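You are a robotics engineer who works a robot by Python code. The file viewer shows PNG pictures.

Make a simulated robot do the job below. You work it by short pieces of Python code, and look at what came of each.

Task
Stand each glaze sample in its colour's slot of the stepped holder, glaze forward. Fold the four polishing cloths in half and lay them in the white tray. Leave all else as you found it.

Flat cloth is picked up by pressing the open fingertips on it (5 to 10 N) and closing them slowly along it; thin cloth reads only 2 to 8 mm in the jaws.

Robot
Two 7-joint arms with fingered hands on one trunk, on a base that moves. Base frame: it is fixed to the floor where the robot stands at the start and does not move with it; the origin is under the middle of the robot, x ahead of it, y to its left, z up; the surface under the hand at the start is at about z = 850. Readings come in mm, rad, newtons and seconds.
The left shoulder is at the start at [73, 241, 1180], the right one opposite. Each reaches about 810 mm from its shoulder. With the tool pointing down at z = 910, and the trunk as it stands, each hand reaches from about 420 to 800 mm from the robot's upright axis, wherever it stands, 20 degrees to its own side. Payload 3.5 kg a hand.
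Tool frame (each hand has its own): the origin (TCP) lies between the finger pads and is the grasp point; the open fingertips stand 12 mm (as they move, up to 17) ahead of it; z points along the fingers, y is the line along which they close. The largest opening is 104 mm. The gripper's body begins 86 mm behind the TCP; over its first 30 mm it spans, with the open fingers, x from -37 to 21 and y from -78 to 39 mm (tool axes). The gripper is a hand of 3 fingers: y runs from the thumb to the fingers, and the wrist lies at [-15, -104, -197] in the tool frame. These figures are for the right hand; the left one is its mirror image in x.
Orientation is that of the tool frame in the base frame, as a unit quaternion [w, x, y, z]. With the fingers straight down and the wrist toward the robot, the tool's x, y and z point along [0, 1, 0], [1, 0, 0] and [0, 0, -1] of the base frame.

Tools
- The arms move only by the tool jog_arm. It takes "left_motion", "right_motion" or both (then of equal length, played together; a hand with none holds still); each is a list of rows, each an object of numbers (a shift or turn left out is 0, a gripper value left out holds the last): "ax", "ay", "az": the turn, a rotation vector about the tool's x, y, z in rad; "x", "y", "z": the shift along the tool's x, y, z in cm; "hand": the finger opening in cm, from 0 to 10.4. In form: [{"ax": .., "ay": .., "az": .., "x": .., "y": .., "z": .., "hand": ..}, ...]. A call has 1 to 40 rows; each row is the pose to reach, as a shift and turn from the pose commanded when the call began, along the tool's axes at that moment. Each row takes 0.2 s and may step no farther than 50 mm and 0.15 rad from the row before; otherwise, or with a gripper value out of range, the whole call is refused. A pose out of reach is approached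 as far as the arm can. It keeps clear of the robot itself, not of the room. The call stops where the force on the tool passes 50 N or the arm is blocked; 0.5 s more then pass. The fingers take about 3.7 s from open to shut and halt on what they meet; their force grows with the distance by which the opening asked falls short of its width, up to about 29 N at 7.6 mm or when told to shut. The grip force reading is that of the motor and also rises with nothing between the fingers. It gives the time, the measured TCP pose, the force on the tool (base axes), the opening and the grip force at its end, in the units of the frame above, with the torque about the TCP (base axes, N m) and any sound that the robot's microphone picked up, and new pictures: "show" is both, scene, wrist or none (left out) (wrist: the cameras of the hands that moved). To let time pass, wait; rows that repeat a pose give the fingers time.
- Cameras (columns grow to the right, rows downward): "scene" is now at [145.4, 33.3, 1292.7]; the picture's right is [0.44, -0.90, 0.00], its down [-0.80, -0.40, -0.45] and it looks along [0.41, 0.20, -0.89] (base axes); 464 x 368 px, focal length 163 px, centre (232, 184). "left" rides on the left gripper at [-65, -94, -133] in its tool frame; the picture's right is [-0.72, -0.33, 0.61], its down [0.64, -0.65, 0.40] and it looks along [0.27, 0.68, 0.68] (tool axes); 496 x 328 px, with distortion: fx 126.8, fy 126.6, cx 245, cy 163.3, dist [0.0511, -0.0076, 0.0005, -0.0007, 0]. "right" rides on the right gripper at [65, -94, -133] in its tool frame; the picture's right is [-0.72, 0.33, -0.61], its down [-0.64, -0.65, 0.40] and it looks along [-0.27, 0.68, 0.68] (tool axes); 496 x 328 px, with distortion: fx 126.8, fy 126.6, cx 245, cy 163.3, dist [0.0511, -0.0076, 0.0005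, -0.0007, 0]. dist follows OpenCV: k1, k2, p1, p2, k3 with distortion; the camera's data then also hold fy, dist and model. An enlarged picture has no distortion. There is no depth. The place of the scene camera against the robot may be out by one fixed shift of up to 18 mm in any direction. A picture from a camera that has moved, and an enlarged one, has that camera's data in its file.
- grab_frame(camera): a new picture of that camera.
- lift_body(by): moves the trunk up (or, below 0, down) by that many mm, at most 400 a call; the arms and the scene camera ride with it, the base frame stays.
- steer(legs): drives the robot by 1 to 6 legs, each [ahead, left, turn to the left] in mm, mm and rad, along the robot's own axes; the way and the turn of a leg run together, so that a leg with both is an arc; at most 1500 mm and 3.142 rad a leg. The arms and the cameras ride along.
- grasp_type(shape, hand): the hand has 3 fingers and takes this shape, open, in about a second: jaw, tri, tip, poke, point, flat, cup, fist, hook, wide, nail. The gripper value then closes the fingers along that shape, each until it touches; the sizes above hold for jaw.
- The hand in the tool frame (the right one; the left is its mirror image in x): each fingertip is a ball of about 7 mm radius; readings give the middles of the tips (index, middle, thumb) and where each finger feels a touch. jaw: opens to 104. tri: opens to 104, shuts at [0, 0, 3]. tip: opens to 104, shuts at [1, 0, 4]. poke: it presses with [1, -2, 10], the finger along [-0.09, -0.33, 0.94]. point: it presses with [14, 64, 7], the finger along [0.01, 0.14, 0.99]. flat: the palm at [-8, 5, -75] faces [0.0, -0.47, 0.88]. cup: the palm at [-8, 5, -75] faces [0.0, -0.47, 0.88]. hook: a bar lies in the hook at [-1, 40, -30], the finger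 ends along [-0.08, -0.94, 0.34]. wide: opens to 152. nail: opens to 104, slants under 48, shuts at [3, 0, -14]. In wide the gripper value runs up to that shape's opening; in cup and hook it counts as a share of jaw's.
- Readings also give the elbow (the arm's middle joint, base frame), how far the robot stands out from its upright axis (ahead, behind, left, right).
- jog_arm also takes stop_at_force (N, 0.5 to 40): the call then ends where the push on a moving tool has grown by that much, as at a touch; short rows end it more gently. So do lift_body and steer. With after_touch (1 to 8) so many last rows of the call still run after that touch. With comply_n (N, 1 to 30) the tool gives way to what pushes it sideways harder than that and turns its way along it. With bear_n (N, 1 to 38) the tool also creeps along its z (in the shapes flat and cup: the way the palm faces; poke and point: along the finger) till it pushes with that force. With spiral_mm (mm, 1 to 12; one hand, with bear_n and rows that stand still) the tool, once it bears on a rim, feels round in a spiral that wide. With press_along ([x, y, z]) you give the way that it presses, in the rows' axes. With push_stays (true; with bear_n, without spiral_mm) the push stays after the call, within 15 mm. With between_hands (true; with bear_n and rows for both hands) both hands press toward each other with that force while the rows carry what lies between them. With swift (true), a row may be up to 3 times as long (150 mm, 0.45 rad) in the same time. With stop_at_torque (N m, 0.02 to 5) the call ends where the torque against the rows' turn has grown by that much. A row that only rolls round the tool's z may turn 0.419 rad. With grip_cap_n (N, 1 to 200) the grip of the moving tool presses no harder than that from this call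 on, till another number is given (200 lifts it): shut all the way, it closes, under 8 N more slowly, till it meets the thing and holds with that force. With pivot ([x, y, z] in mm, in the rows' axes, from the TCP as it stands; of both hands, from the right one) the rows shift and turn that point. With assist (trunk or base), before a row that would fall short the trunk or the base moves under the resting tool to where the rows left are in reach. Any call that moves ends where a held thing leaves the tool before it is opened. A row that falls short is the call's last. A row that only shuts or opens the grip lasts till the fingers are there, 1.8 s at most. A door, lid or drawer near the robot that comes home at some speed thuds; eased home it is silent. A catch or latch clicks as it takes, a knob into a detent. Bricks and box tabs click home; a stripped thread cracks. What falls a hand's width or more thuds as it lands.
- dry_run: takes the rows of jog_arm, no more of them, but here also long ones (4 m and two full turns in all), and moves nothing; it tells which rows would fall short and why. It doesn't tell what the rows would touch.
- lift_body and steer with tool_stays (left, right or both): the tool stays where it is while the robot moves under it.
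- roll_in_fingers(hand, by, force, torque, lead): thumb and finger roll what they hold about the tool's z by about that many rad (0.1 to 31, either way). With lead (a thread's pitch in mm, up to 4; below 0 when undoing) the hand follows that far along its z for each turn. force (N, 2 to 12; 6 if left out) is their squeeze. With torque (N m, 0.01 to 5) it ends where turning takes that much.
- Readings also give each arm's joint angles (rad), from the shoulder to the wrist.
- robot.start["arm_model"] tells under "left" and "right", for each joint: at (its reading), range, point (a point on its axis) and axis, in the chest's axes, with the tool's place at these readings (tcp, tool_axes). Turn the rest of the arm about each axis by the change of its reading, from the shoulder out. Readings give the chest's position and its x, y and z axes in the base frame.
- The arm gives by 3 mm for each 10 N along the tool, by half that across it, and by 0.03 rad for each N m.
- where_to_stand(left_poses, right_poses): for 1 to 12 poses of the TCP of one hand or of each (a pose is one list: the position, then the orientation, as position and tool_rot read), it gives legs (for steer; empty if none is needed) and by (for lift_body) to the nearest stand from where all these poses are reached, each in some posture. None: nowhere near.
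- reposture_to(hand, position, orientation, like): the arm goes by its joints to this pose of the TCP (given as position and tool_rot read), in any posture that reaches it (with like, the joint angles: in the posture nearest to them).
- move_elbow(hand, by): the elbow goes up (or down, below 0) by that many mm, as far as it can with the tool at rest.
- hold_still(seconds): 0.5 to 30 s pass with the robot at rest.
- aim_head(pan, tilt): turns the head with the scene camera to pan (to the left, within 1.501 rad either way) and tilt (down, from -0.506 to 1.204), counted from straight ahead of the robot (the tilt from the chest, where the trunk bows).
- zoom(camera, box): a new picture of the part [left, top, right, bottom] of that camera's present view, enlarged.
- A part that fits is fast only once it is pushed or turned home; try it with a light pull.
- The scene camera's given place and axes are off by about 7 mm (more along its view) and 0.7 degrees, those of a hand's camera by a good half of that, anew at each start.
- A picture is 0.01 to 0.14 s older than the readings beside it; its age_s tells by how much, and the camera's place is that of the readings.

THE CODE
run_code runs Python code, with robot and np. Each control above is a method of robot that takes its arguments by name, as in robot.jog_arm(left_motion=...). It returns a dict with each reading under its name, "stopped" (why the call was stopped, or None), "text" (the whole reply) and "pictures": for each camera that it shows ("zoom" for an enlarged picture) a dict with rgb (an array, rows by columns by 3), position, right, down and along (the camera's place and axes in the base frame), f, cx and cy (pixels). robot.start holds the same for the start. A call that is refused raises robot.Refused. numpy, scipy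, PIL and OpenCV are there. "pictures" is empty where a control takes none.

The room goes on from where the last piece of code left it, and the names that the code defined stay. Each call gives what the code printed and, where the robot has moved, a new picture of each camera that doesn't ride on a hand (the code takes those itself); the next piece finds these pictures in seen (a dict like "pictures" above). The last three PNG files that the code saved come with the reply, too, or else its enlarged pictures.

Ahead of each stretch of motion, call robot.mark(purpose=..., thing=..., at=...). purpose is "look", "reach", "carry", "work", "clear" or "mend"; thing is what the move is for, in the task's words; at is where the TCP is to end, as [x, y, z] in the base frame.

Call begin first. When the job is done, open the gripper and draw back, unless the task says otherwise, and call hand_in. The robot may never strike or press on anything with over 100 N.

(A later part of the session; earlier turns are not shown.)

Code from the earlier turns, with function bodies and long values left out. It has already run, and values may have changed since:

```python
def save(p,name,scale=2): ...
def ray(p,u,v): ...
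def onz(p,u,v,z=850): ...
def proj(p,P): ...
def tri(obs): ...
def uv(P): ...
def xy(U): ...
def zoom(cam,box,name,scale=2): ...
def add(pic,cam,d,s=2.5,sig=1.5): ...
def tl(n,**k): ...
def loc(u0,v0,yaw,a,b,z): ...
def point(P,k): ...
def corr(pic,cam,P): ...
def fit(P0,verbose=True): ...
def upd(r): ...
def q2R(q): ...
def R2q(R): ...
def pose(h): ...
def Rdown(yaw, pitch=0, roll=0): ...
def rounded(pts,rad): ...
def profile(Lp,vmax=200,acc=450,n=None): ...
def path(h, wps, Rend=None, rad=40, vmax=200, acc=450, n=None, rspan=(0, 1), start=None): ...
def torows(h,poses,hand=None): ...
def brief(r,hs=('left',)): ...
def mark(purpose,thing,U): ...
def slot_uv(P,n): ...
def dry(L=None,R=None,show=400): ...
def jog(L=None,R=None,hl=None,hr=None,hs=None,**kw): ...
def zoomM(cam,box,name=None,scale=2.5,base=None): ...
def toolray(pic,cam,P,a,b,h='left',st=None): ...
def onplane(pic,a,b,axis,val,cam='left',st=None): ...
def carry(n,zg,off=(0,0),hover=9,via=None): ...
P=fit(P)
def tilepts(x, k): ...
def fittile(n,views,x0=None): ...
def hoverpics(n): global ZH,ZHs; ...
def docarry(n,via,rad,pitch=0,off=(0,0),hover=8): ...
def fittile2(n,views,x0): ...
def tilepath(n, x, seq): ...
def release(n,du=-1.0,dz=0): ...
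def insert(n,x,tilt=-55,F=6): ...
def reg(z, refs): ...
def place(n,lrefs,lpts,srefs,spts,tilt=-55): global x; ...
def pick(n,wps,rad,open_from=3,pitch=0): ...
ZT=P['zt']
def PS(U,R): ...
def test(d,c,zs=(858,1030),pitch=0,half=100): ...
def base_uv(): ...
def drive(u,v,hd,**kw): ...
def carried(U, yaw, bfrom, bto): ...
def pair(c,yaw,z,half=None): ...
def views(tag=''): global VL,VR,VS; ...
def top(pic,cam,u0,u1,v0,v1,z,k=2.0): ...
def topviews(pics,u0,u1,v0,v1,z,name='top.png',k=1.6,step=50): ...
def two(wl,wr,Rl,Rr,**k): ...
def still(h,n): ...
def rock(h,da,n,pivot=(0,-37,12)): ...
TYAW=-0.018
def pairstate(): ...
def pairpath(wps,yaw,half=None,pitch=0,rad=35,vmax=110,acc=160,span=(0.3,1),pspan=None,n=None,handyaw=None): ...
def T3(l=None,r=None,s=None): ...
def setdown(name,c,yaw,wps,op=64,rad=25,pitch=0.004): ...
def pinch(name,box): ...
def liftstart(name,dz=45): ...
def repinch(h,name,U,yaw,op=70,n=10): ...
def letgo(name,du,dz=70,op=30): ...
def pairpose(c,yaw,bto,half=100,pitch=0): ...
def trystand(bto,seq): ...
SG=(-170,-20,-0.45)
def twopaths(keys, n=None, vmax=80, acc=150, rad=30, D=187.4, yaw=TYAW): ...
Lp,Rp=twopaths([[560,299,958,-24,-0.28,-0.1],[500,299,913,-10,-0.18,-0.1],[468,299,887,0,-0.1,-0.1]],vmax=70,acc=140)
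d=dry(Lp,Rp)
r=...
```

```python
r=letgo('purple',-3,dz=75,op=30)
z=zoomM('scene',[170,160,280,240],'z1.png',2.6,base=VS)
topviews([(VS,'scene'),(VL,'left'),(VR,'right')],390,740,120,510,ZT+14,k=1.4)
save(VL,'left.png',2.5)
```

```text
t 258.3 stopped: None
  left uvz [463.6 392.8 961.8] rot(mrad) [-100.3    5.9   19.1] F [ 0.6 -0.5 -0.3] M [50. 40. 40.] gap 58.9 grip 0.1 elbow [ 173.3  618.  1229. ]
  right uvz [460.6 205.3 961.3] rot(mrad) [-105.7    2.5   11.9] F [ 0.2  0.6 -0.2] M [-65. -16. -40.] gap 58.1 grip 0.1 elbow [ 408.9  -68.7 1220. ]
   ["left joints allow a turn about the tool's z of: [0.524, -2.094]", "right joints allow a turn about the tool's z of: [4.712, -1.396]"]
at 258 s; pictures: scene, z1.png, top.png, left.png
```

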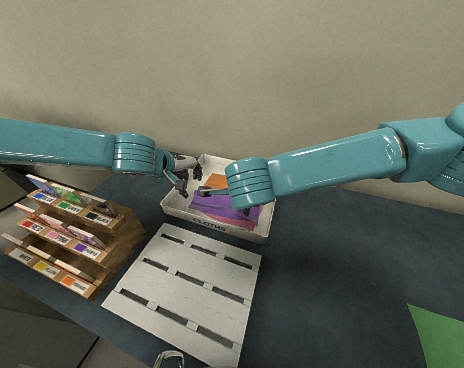

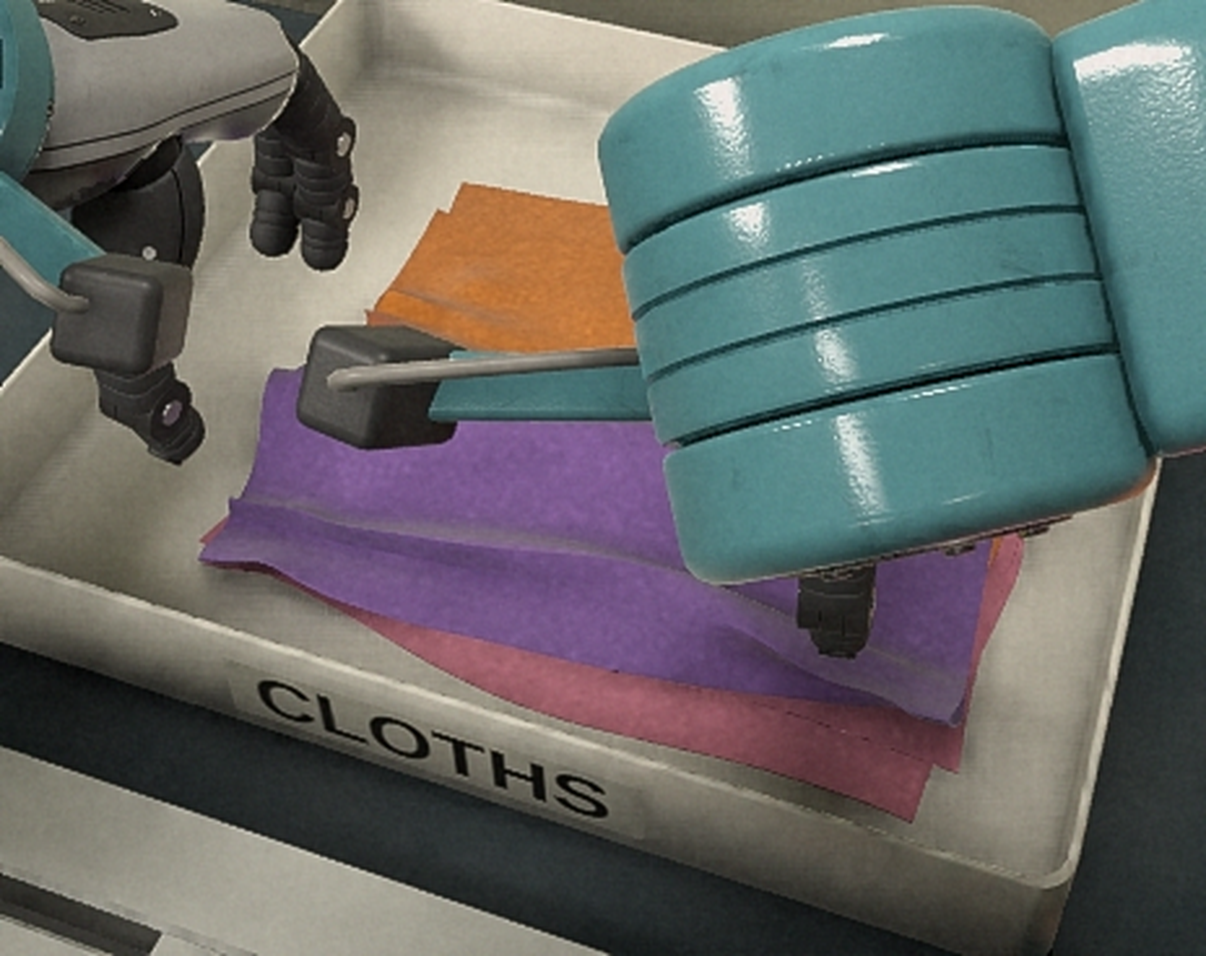

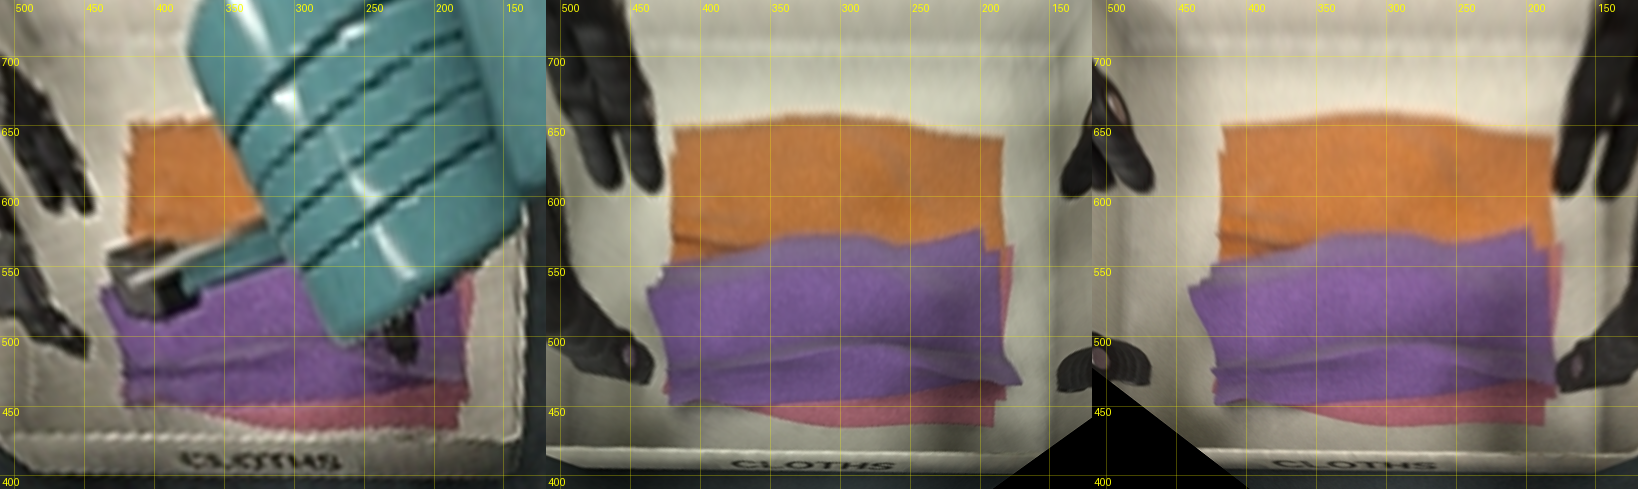

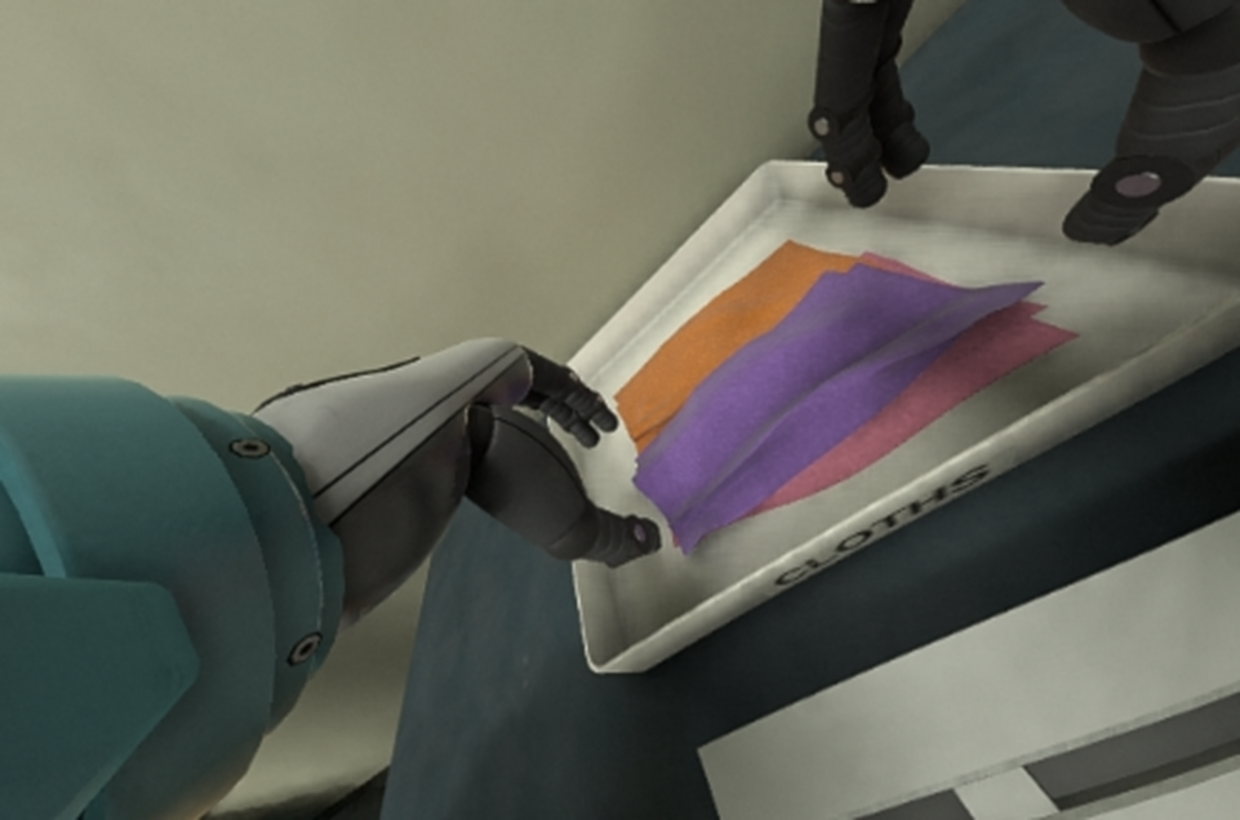

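```python
print([l for l in r['text'].split('\n') if 'stands out' in l or 'robot x' in l or 'trunk' in l or 'chest' in l or 'head' in l])
c0,y0,h0,_=pairstate();Ue,ye=carried(c0,y0,SG,base_uv());print(Ue,ye)
trystand(SG,[([248,-315,915],-0.075),([248,-321,860],-0.075),([248,-321,1000],-0.075)])
for S in [(-170,0,-0.45),(-150,10,-0.5),(-170,20,-0.5),(-140,20,-0.55)]:
    print(S);trystand(S,[([248,-315,915],-0.075),([248,-321,860],-0.075),([248,-321,1000],-0.075)])
print({k:(v if not isinstance(v,dict) else '...') for k,v in robot.start.items() if 'stand' in k or 'extent' in k})
import glob;print(sorted(glob.glob('*.png')))
```

```text
['trunk travel left (down, up): [-279.0, 475.0]', 'robot x, y, heading: [-30.1, 109.1, 0.419]', 'stands out: [580.0, 240.0, 530.0, 320.0]', 'chest position: [16.6, 130.0, 1186.4]', 'chest axes: [[0.9042, 0.4022, -0.1436], [-0.4064, 0.9137, 0.0], [0.1312, 0.0584, 0.9896]]', 'head pan, tilt: [0.15, 0.75]']
[np.float64(315.07354793569914), np.float64(-153.3550733683313), np.float64(961.55)] -0.662712530977248
    every row is in reach
(-170, 0, -0.45)
    every row is in reach
(-150, 10, -0.5)
    every row is in reach
(-170, 20, -0.5)
    every row is in reach
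(-140, 20, -0.55)
    every row is in reach
{'stands out': [550.0, 240.0, 560.0, 320.0]}
['left.png', 'right.png', 'scene.png', 'top.png', 'z1.png', 'z2.png', 'z3.png']
at 258 s; pictures: scene
```

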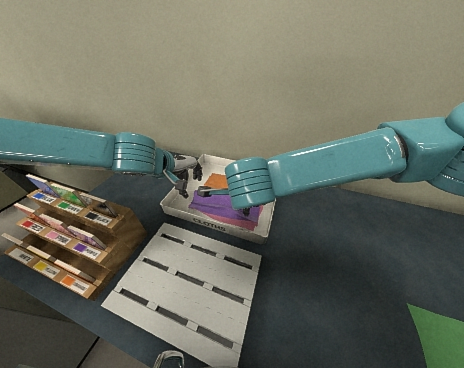

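```python
SG=(-160,10,-0.48)
d=trystand(SG,[([248,-315,915],-0.075),([248,-321,860],-0.075),([248,-321,1000],-0.075)])
assert 'every row is in reach' in d['text']
mark('reach','green polishing cloth',[255,-226,864])
r=drive(*SG)
print(pairstate())
views();topviews([(VS,'scene'),(VL,'left'),(VR,'right')],80,400,-480,-150,ZT+1,k=1.5)
save(VS,'scene.png',2.5)
```

```text
every row is in reach
t 260.8 stopped: None
  left uvz [380.5 -58.8 961.8] rot(mrad) [-97.1 -26.8 678.4] F [ 0.2 -0.2  0. ] M [-3. 31.  0.] gap 58.9 grip 0.2 elbow [ 289.6  297.5 1229. ]
  right uvz [ 262.8 -205.1  961.4] rot(mrad) [-101.   -31.6  672.9] F [0.7 0.3 0.5] M [-15. 116. -30.] gap 58.1 grip 0.1 elbow [  54.6 -389.6 1220. ]
base [-160.9   10. ] -0.464
(array([ 321.6, -132. ,  961.6]), np.float64(-0.6775486912744029), np.float64(93.87321236646798), np.float64(0.39999999999997726))
at 261 s; pictures: scene, right.png, top.png, scene.png
```

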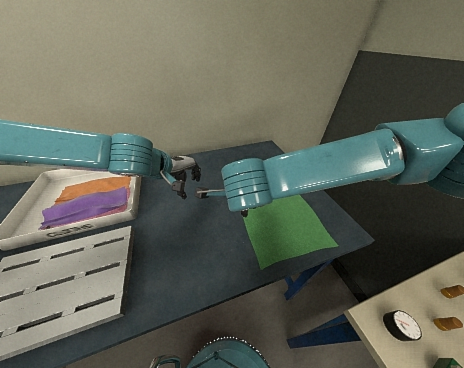

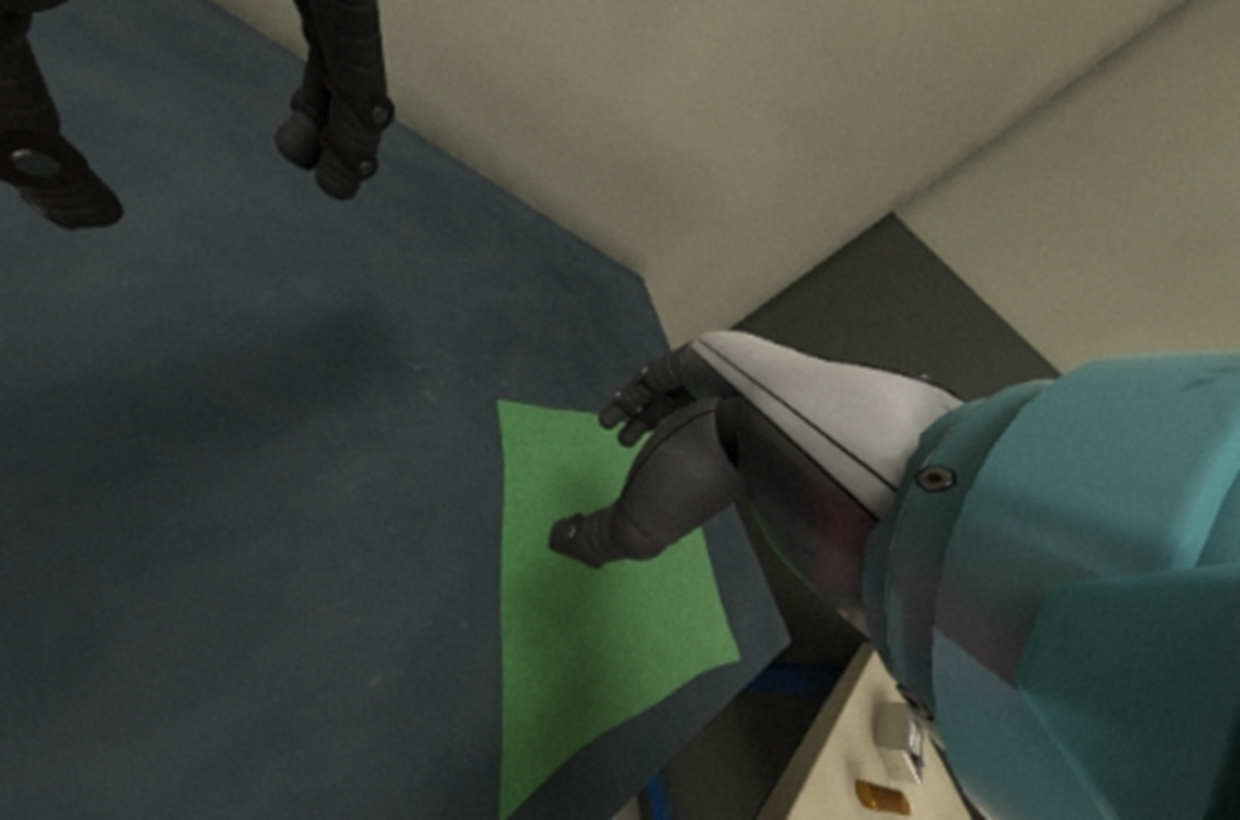

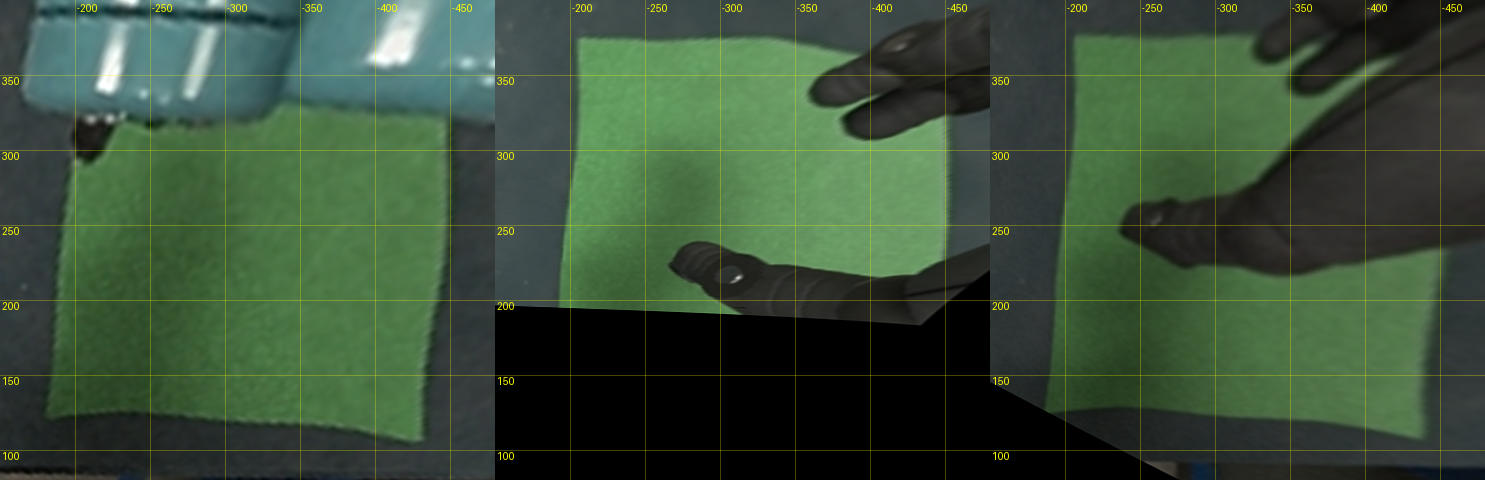

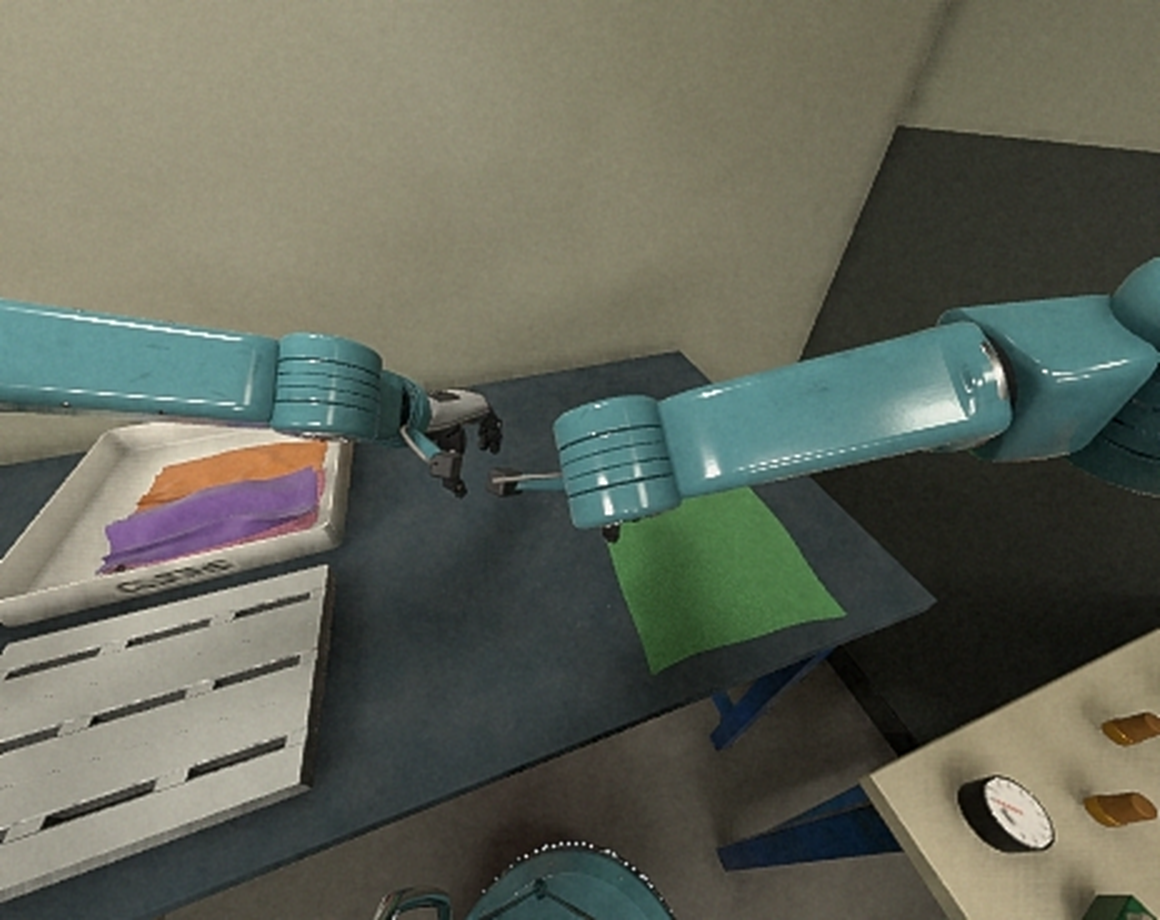

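```python
c=[242,-327];yaw=-0.068
Lp,Rp=pairpath([[243,-323,915],[c[0],c[1],864]],yaw,half=95,pitch=0.004,rad=35,vmax=170,acc=260,span=(0,0.8))
d=dry(Lp,Rp);print(len(Lp))
assert 'every row is in reach' in d['text']
mark('reach','green polishing cloth',uv(Lp[-1][0]))
r=jog(Lp,Rp,hl=60,hr=60,grip_cap_n=17)
r=jog(still('left',4),still('right',4),bear_n=7)
print(r['left_fingertips'],r['right_fingertips'])
views();topviews([(VS,'scene'),(VL,'left'),(VR,'right')],80,400,-480,-150,ZT+1,k=1.5)
```

```text
every row is in reach
11
t 264.1 stopped: None
  left uvz [ 249.4 -231.4  863.5] rot(mrad) [ 5.6  0.6 69.1] F [-0.  -1.1  0.7] M [142.  40.  70.] gap 58.9 grip 0.0 elbow [ 262.6   27.9 1155. ]
  right uvz [ 236.5 -420.5  864. ] rot(mrad) [ 1.6 -1.2 64.8] F [0.3 0.1 1.1] M [-25. 118.  30.] gap 58.1 grip 0.0 elbow [-100.6 -522.7 1186. ]
   ["left joints allow a turn about the tool's z of: [1.396, -1.222]", "right joints allow a turn about the tool's z of: [2.967, -0.175]"]
t 265.4 stopped: None
  left uvz [ 249.8 -231.6  861.5] rot(mrad) [-4.1 -1.9 66.3] F [0.6 0.4 5.6] M [ 71. -47.  50.] gap 58.9 grip 0.0 elbow [ 261.4   27.1 1153. ]
  right uvz [ 236.8 -420.9  861.3] rot(mrad) [-2.5 -3.1 66.3] F [-1.2 -0.5  8.2] M [-94.  83. -40.] gap 59.7 grip 0.1 elbow [-100.6 -522.7 1183. ]
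   ['left_mean force: [-0.36, 0.1, 4.66]', 'right_mean force: [0.07, -0.51, 4.16]', "left joints allow a turn about the tool's z of: [1.571, -1.222]", "right joints allow a turn about the tool's z of: [2.967, -0.175]"]
[[-5.7, 37.2, 4.4], [10.7, 37.2, 3.7], [1.5, -38.1, 2.9]] [[5.1, 37.0, 3.8], [-10.8, 35.6, 2.7], [-0.2, -38.9, 3.4]]
at 265 s; pictures: scene, left.png, right.png, top.png
```

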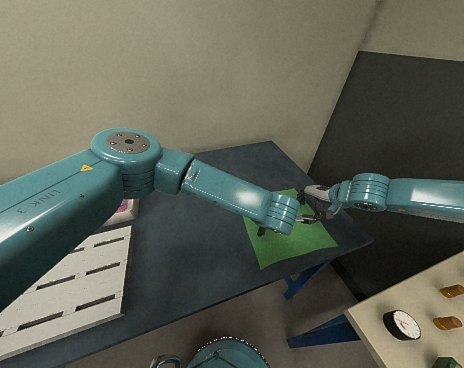

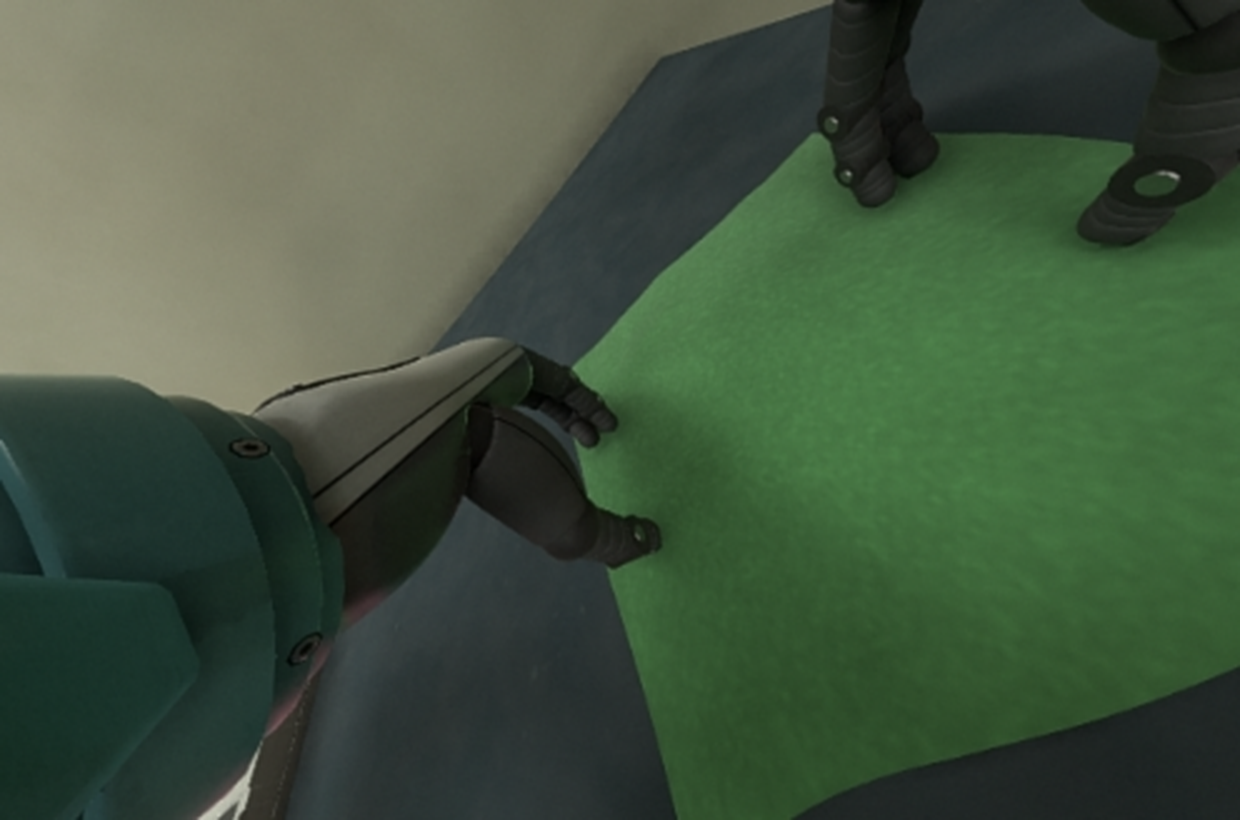

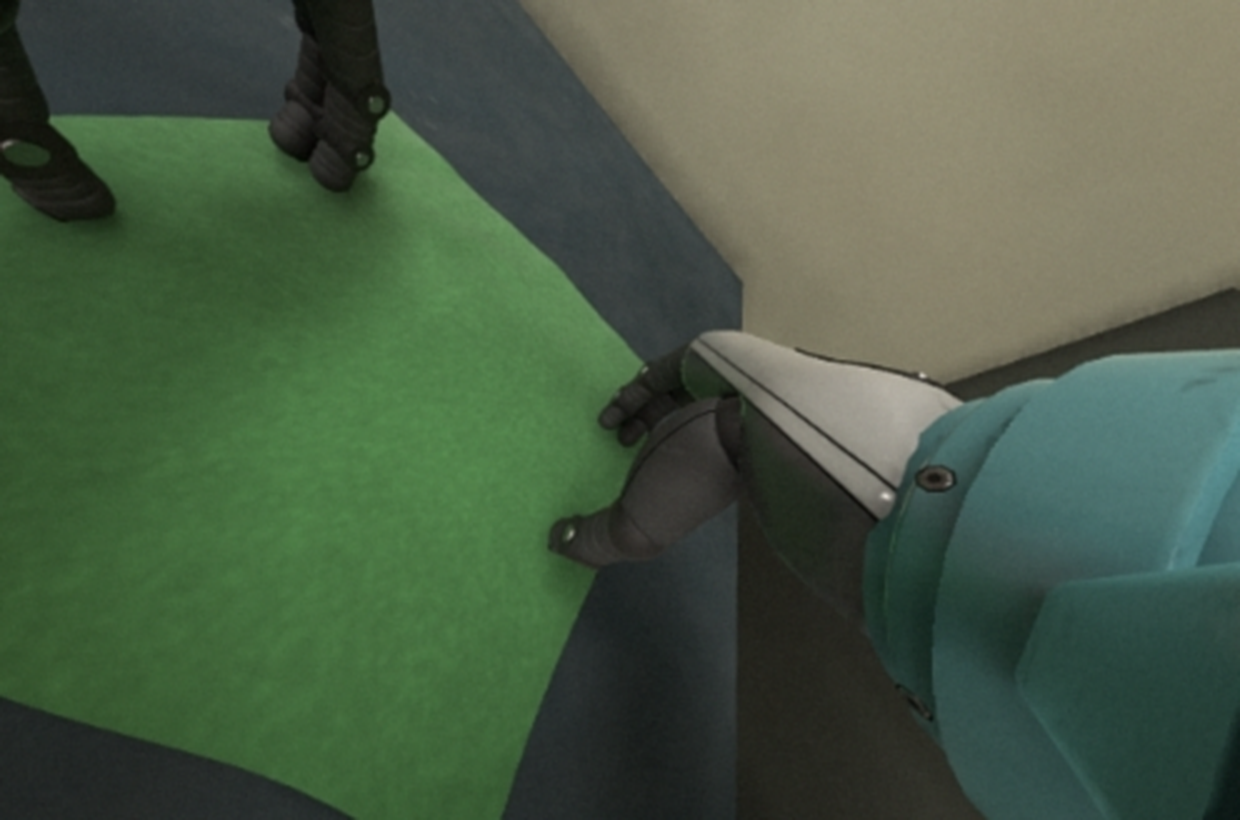

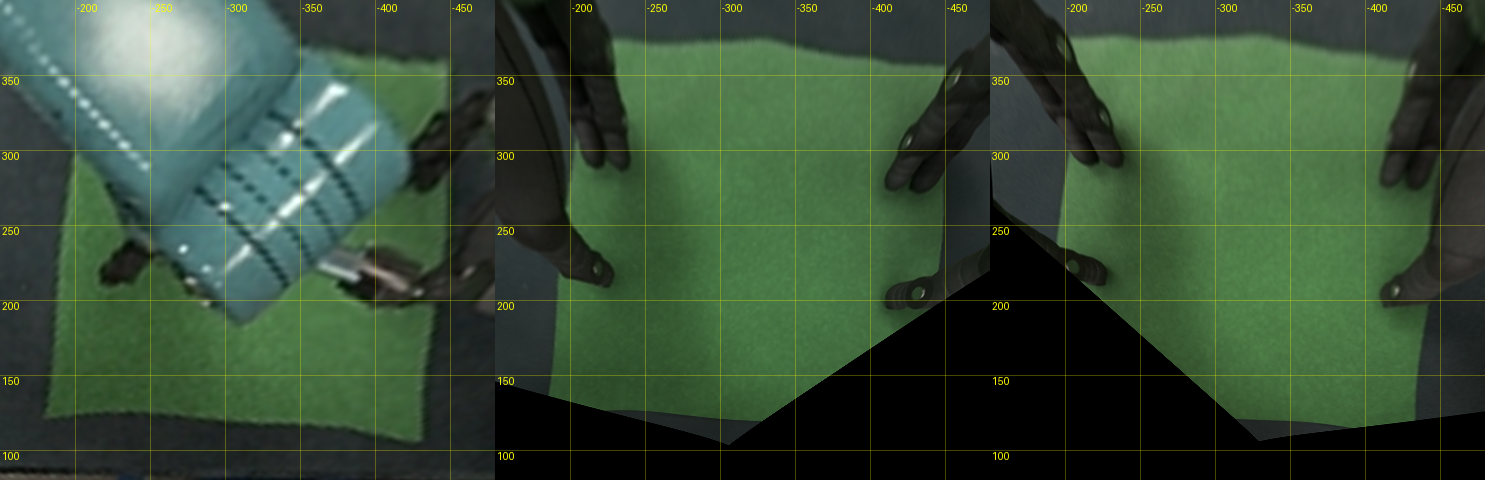

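```python
mark('work','green polishing cloth',uv(pose('left')[0]))
hs=[None,0,0,0]
r=jog(still('left',4),still('right',4),hl=hs,hr=hs,bear_n=7)
print(r['left_fingertips'],r['right_fingertips'])
views();topviews([(VS,'scene'),(VL,'left'),(VR,'right')],80,400,-480,-150,ZT+1,k=1.5)
z=robot.zoom(camera='right',box=[10,35,160,135])['pictures']['zoom'];save(z,'z1.png',2)
z=robot.zoom(camera='left',box=[325,35,465,128])['pictures']['zoom'];save(z,'z2.png',2)
```

```text
t 270.6 stopped: None
  left uvz [ 249.2 -232.3  861.7] rot(mrad) [ 0.6 -5.6 69.1] F [-1.  -1.6  7.9] M [48. 30. 60.] gap 11.0 grip 16.6 elbow [ 262.6   27.9 1152. ]
  right uvz [ 237.5 -419.3  860.8] rot(mrad) [-2.8 -0.3 63.5] F [1.1 1.7 6.4] M [  2. 143.  50.] gap 2.7 grip 16.6 elbow [ -99.6 -522.9 1182. ]
   ['left_mean force: [-0.19, -0.58, 6.97]', 'right_mean force: [0.82, 0.75, 6.82]', "left joints allow a turn about the tool's z of: [1.571, -1.222]", "right joints allow a turn about the tool's z of: [2.967, -0.175]"]
[[-6.6, 8.8, 4.3], [10.8, 29.1, 2.7], [1.2, -2.9, 1.8]] [[4.8, 7.9, 3.2], [-11.5, -4.1, 1.9], [3.9, -5.9, 0.8]]
at 272 s; pictures: scene, top.png, z1.png, z2.png
```

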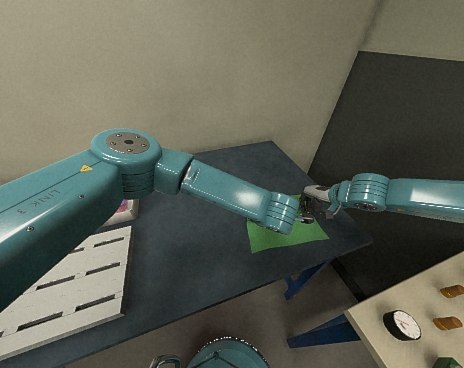

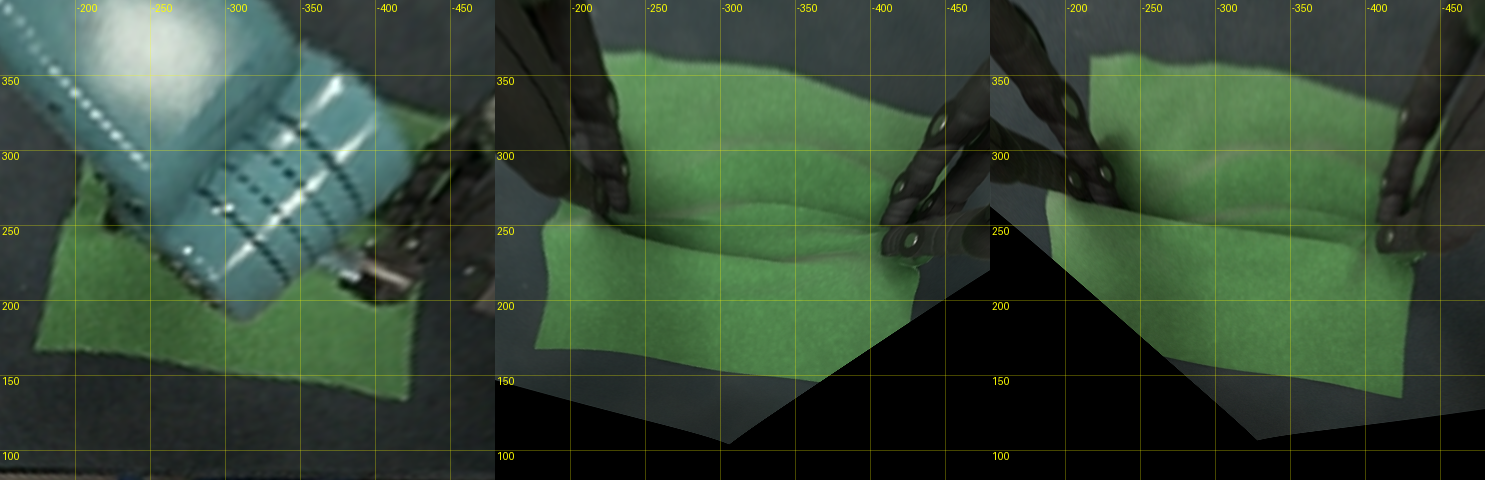

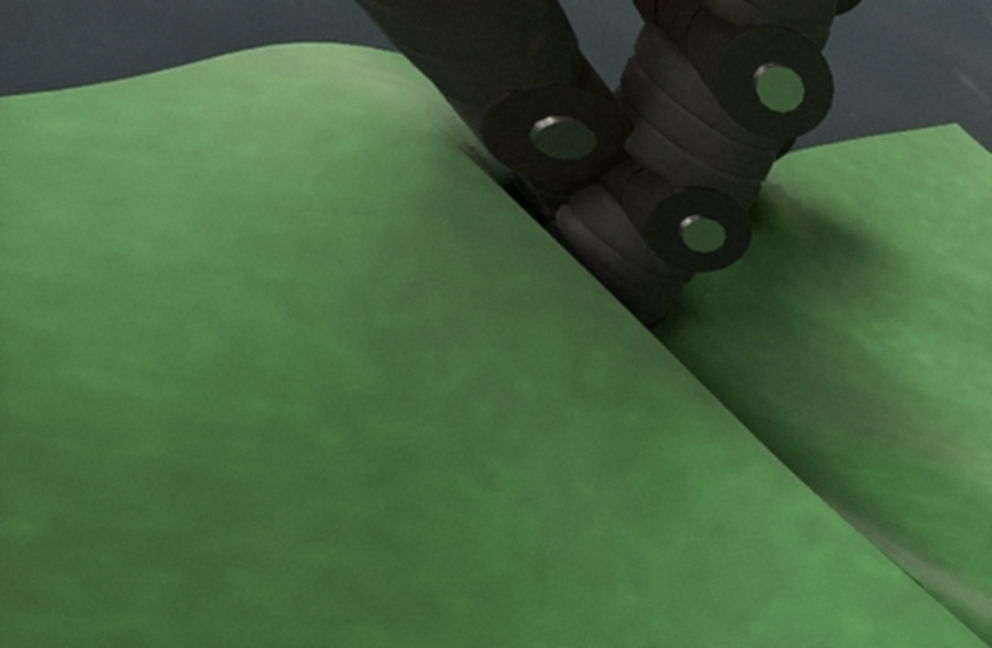

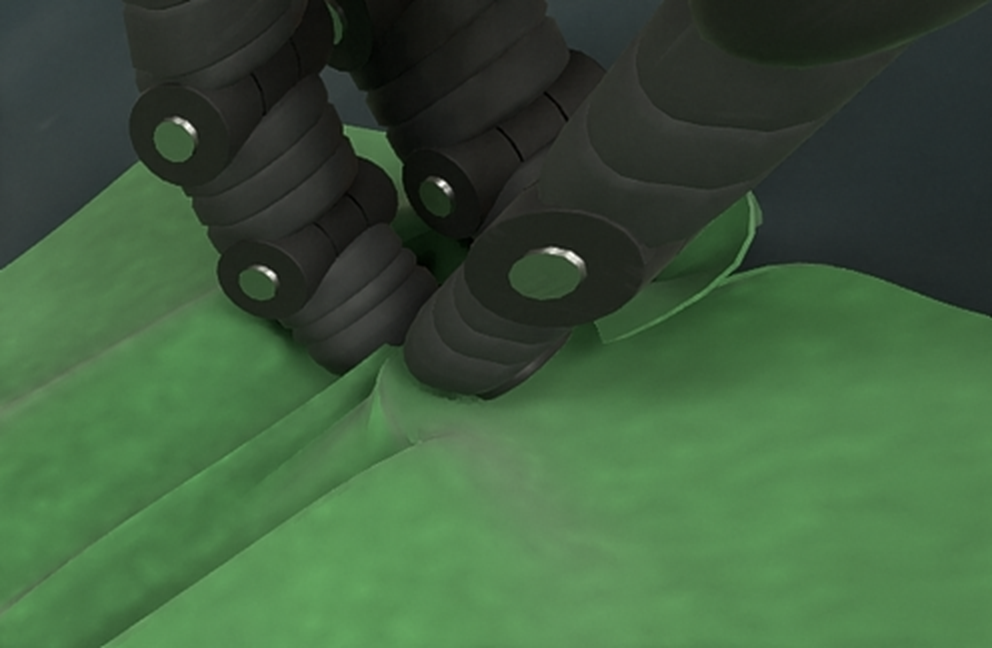

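```python
z=robot.zoom(camera='left',box=[210,150,300,215])['pictures']['zoom'];save(z,'z1.png',2.4)
z=robot.zoom(camera='right',box=[70,55,145,105])['pictures']['zoom'];save(z,'z2.png',2.4)
print([l for l in r['text'].split('\n') if 'touch' in l or 'finger' in l])
print([k for k in r.keys()])
```

```text
['left_finger_gap: 11.0', 'left_fingertips: [[-6.6, 8.8, 4.3], [10.8, 29.1, 2.7], [1.2, -2.9, 1.8]]', 'right_finger_gap: 2.7', 'right_fingertips: [[4.8, 7.9, 3.2], [-11.5, -4.1, 1.9], [3.9, -5.9, 0.8]]']
['stopped', 'text', 'clock', 'left_position', 'left_tool_rot', 'left_force', 'left_mean force', 'left_moment', 'left_finger_gap', 'left_grasp_force', 'left_shape', 'left_fingertips', 'left_joint angles', 'left_elbow', 'right_position', 'right_tool_rot', 'right_force', 'right_mean force', 'right_moment', 'right_finger_gap', 'right_grasp_force', 'right_shape', 'right_fingertips', 'right_joint angles', 'right_elbow', "left joints allow a turn about the tool's z of", "right joints allow a turn about the tool's z of", 'trunk travel left (down, up)', 'robot x, y, heading', 'stands out', 'chest position', 'chest axes', 'head pan, tilt', 'pictures']
at 272 s; pictures: z1.png, z2.png
```

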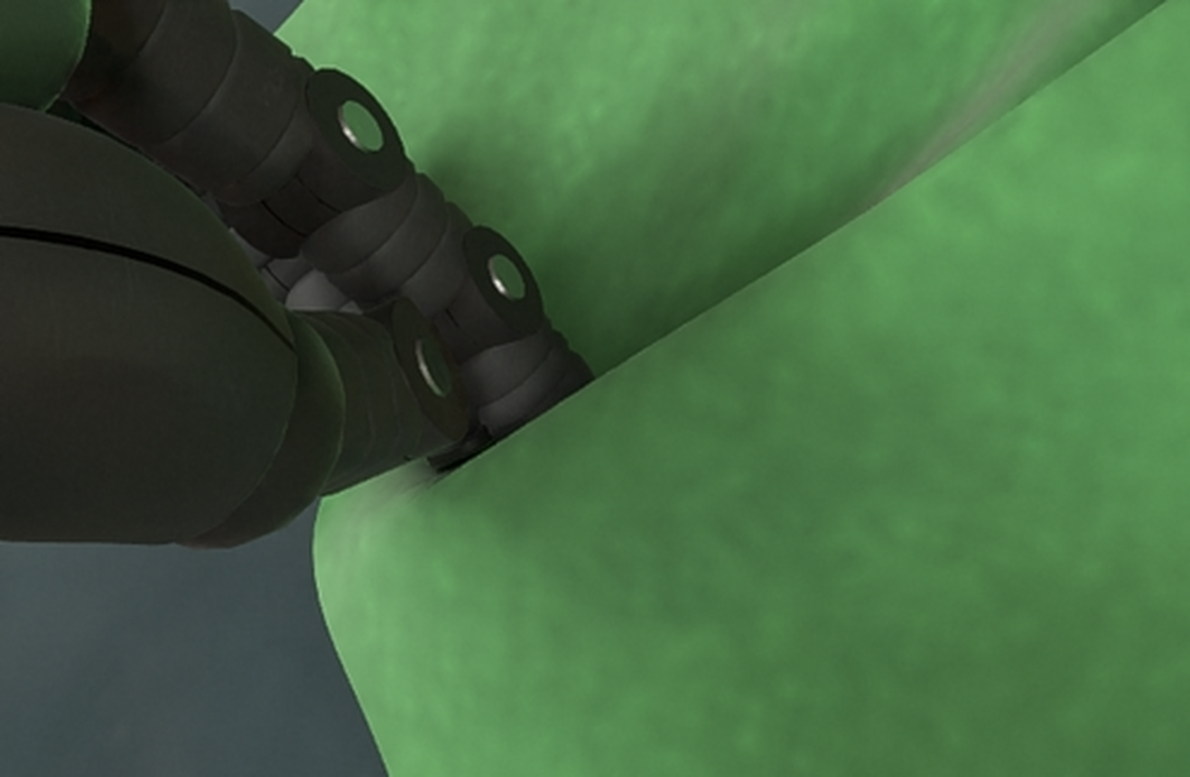

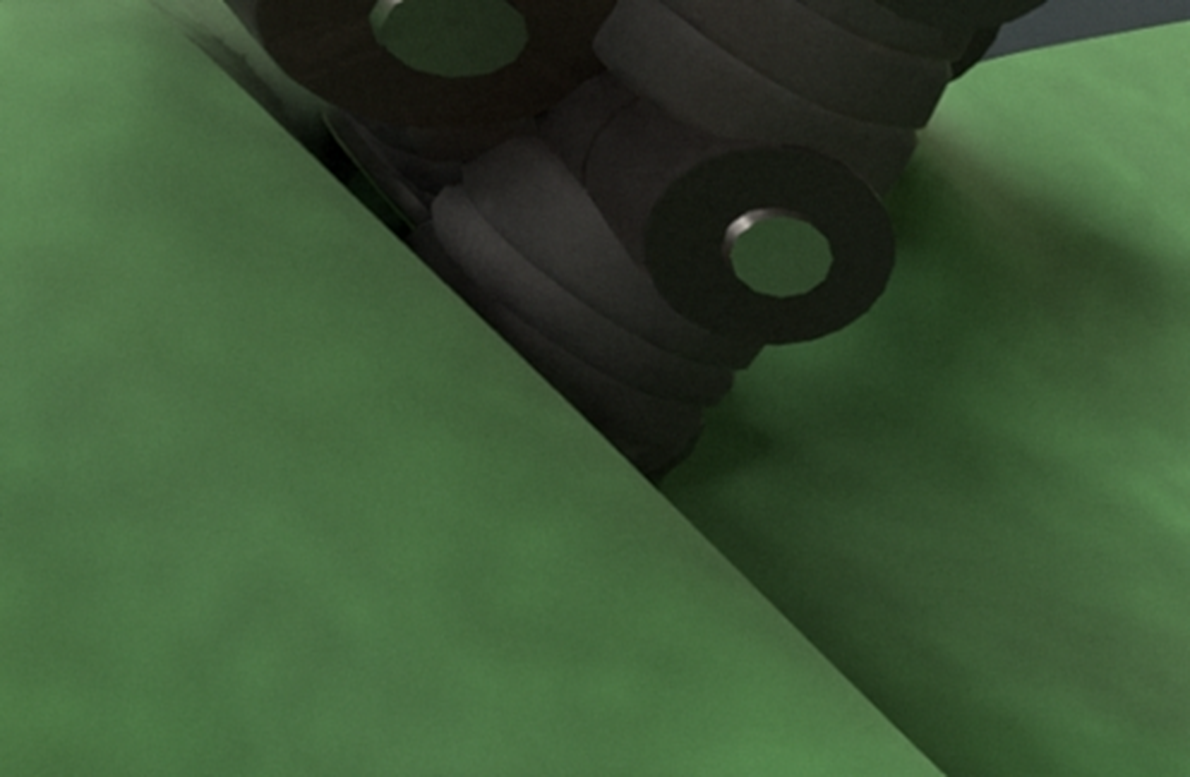

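```python
r=jog(L=still('left',5),hl=0,bear_n=3)
print(r['left_fingertips'],r['right_fingertips'])
views();topviews([(VS,'scene'),(VL,'left'),(VR,'right')],80,400,-480,-150,ZT+1,k=1.5)
z=robot.zoom(camera='right',box=[10,35,160,135])['pictures']['zoom'];save(z,'z1.png',2)
z=robot.zoom(camera='left',box=[210,150,300,215])['pictures']['zoom'];save(z,'z2.png',2)
```

```text
t 273.2 stopped: None
  left uvz [ 249.7 -231.5  861.1] rot(mrad) [ 1.6 -1.2 66.3] F [ 1.4 -1.8  3.4] M [  5. -22.  50.] gap 0.4 grip 16.6 elbow [ 262.6   27.9 1152. ]
   ['left_mean force: [1.73, -1.07, 3.69]', 'left_touch: [[-6.9, 5.2, 4.2], -, -]', 'right_mean force: [0.06, 2.13, 7.26]', "left joints allow a turn about the tool's z of: [1.571, -1.222]"]
[[-10.1, 1.0, 3.5], [10.0, 23.7, 2.3], [2.0, 12.1, -0.7]] [[4.8, 7.9, 3.2], [-11.5, -4.1, 1.9], [3.9, -5.9, 0.8]]
at 273 s; pictures: scene, top.png, z1.png, z2.png
```

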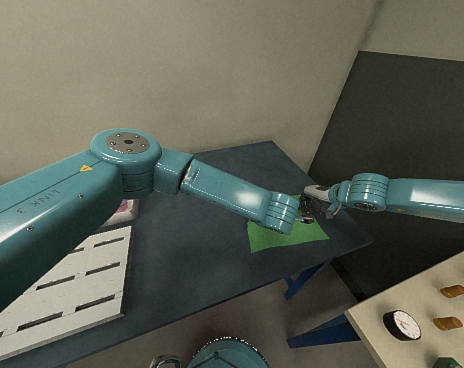

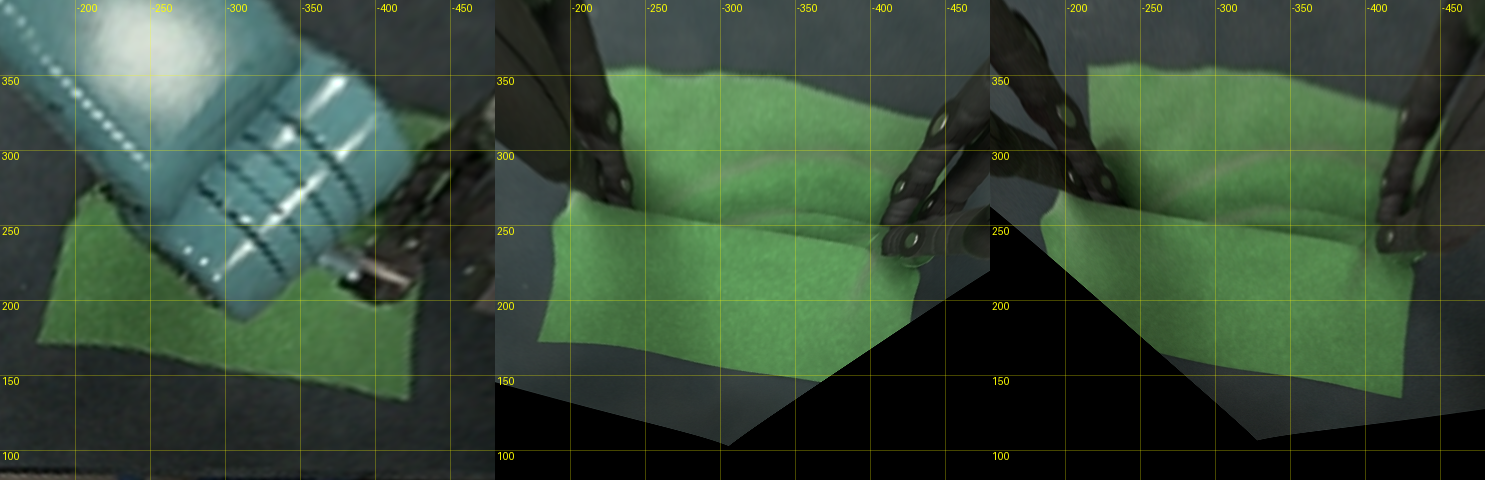

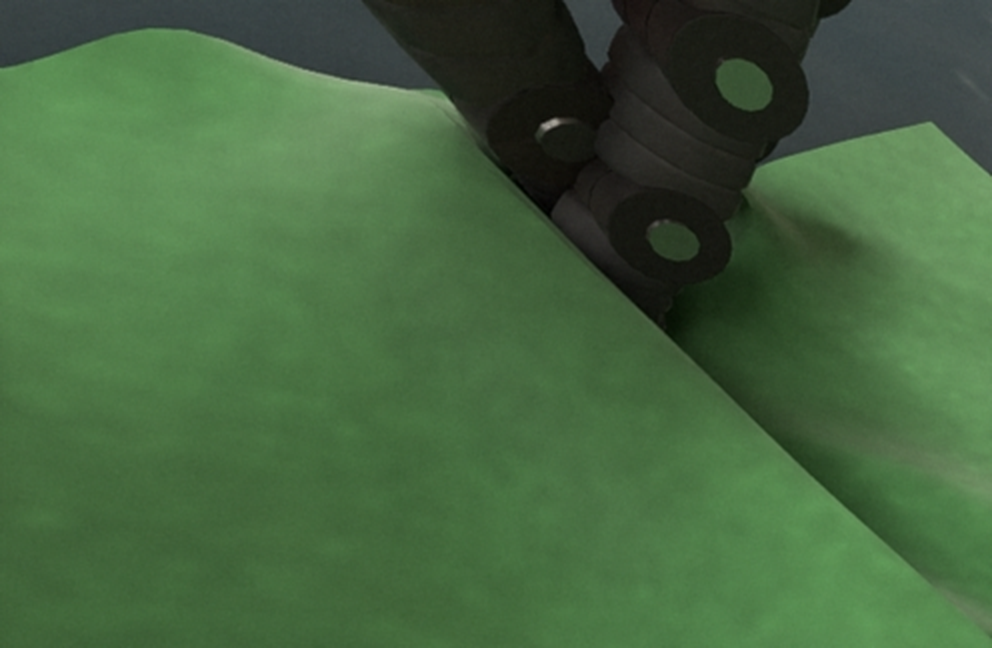

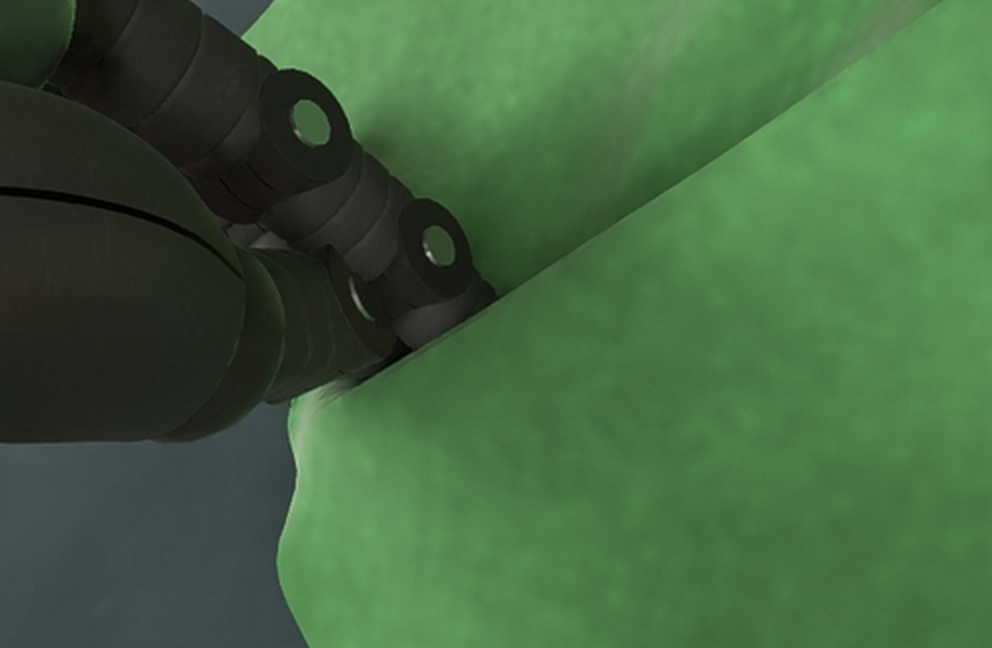

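```python
c0,y0,h0,_=pairstate()
Lp,Rp=pairpath([c0+[0,0,35]],y0,vmax=45,acc=80,pitch=0.004)
mark('work','green polishing cloth',uv(Lp[-1][0]))
r=jog(Lp,Rp)
print(r['left_fingertips'],r['right_fingertips']);views()
topviews([(VS,'scene'),(VL,'left'),(VR,'right')],80,400,-480,-150,ZT+1,k=1.5)
```

```text
t 275.0 stopped: None
  left uvz [ 249.1 -231.3  894.6] rot(mrad) [ 2.8  0.3 66.3] F [ 0.9 -1.4 -0.3] M [ 60. 130.  30.] gap 0.0 grip 17.4 elbow [ 266.6   32.1 1169. ]
  right uvz [ 236.4 -420.4  892.7] rot(mrad) [ 9.7  2.5 64.8] F [1.  1.5 0.1] M [-76. 120. -30.] gap 2.3 grip 17.0 elbow [-106.1 -524.5 1200. ]
   ["left joints allow a turn about the tool's z of: [1.396, -1.396]", "right joints allow a turn about the tool's z of: [2.967, -0.175]"]
[[-9.9, -2.6, 1.3], [10.9, 25.0, 2.7], [2.1, 12.9, -2.5]] [[4.8, 7.9, 3.2], [-11.1, -5.6, 2.0], [3.9, -5.9, 0.8]]
at 275 s; pictures: scene, left.png, right.png, top.png
```

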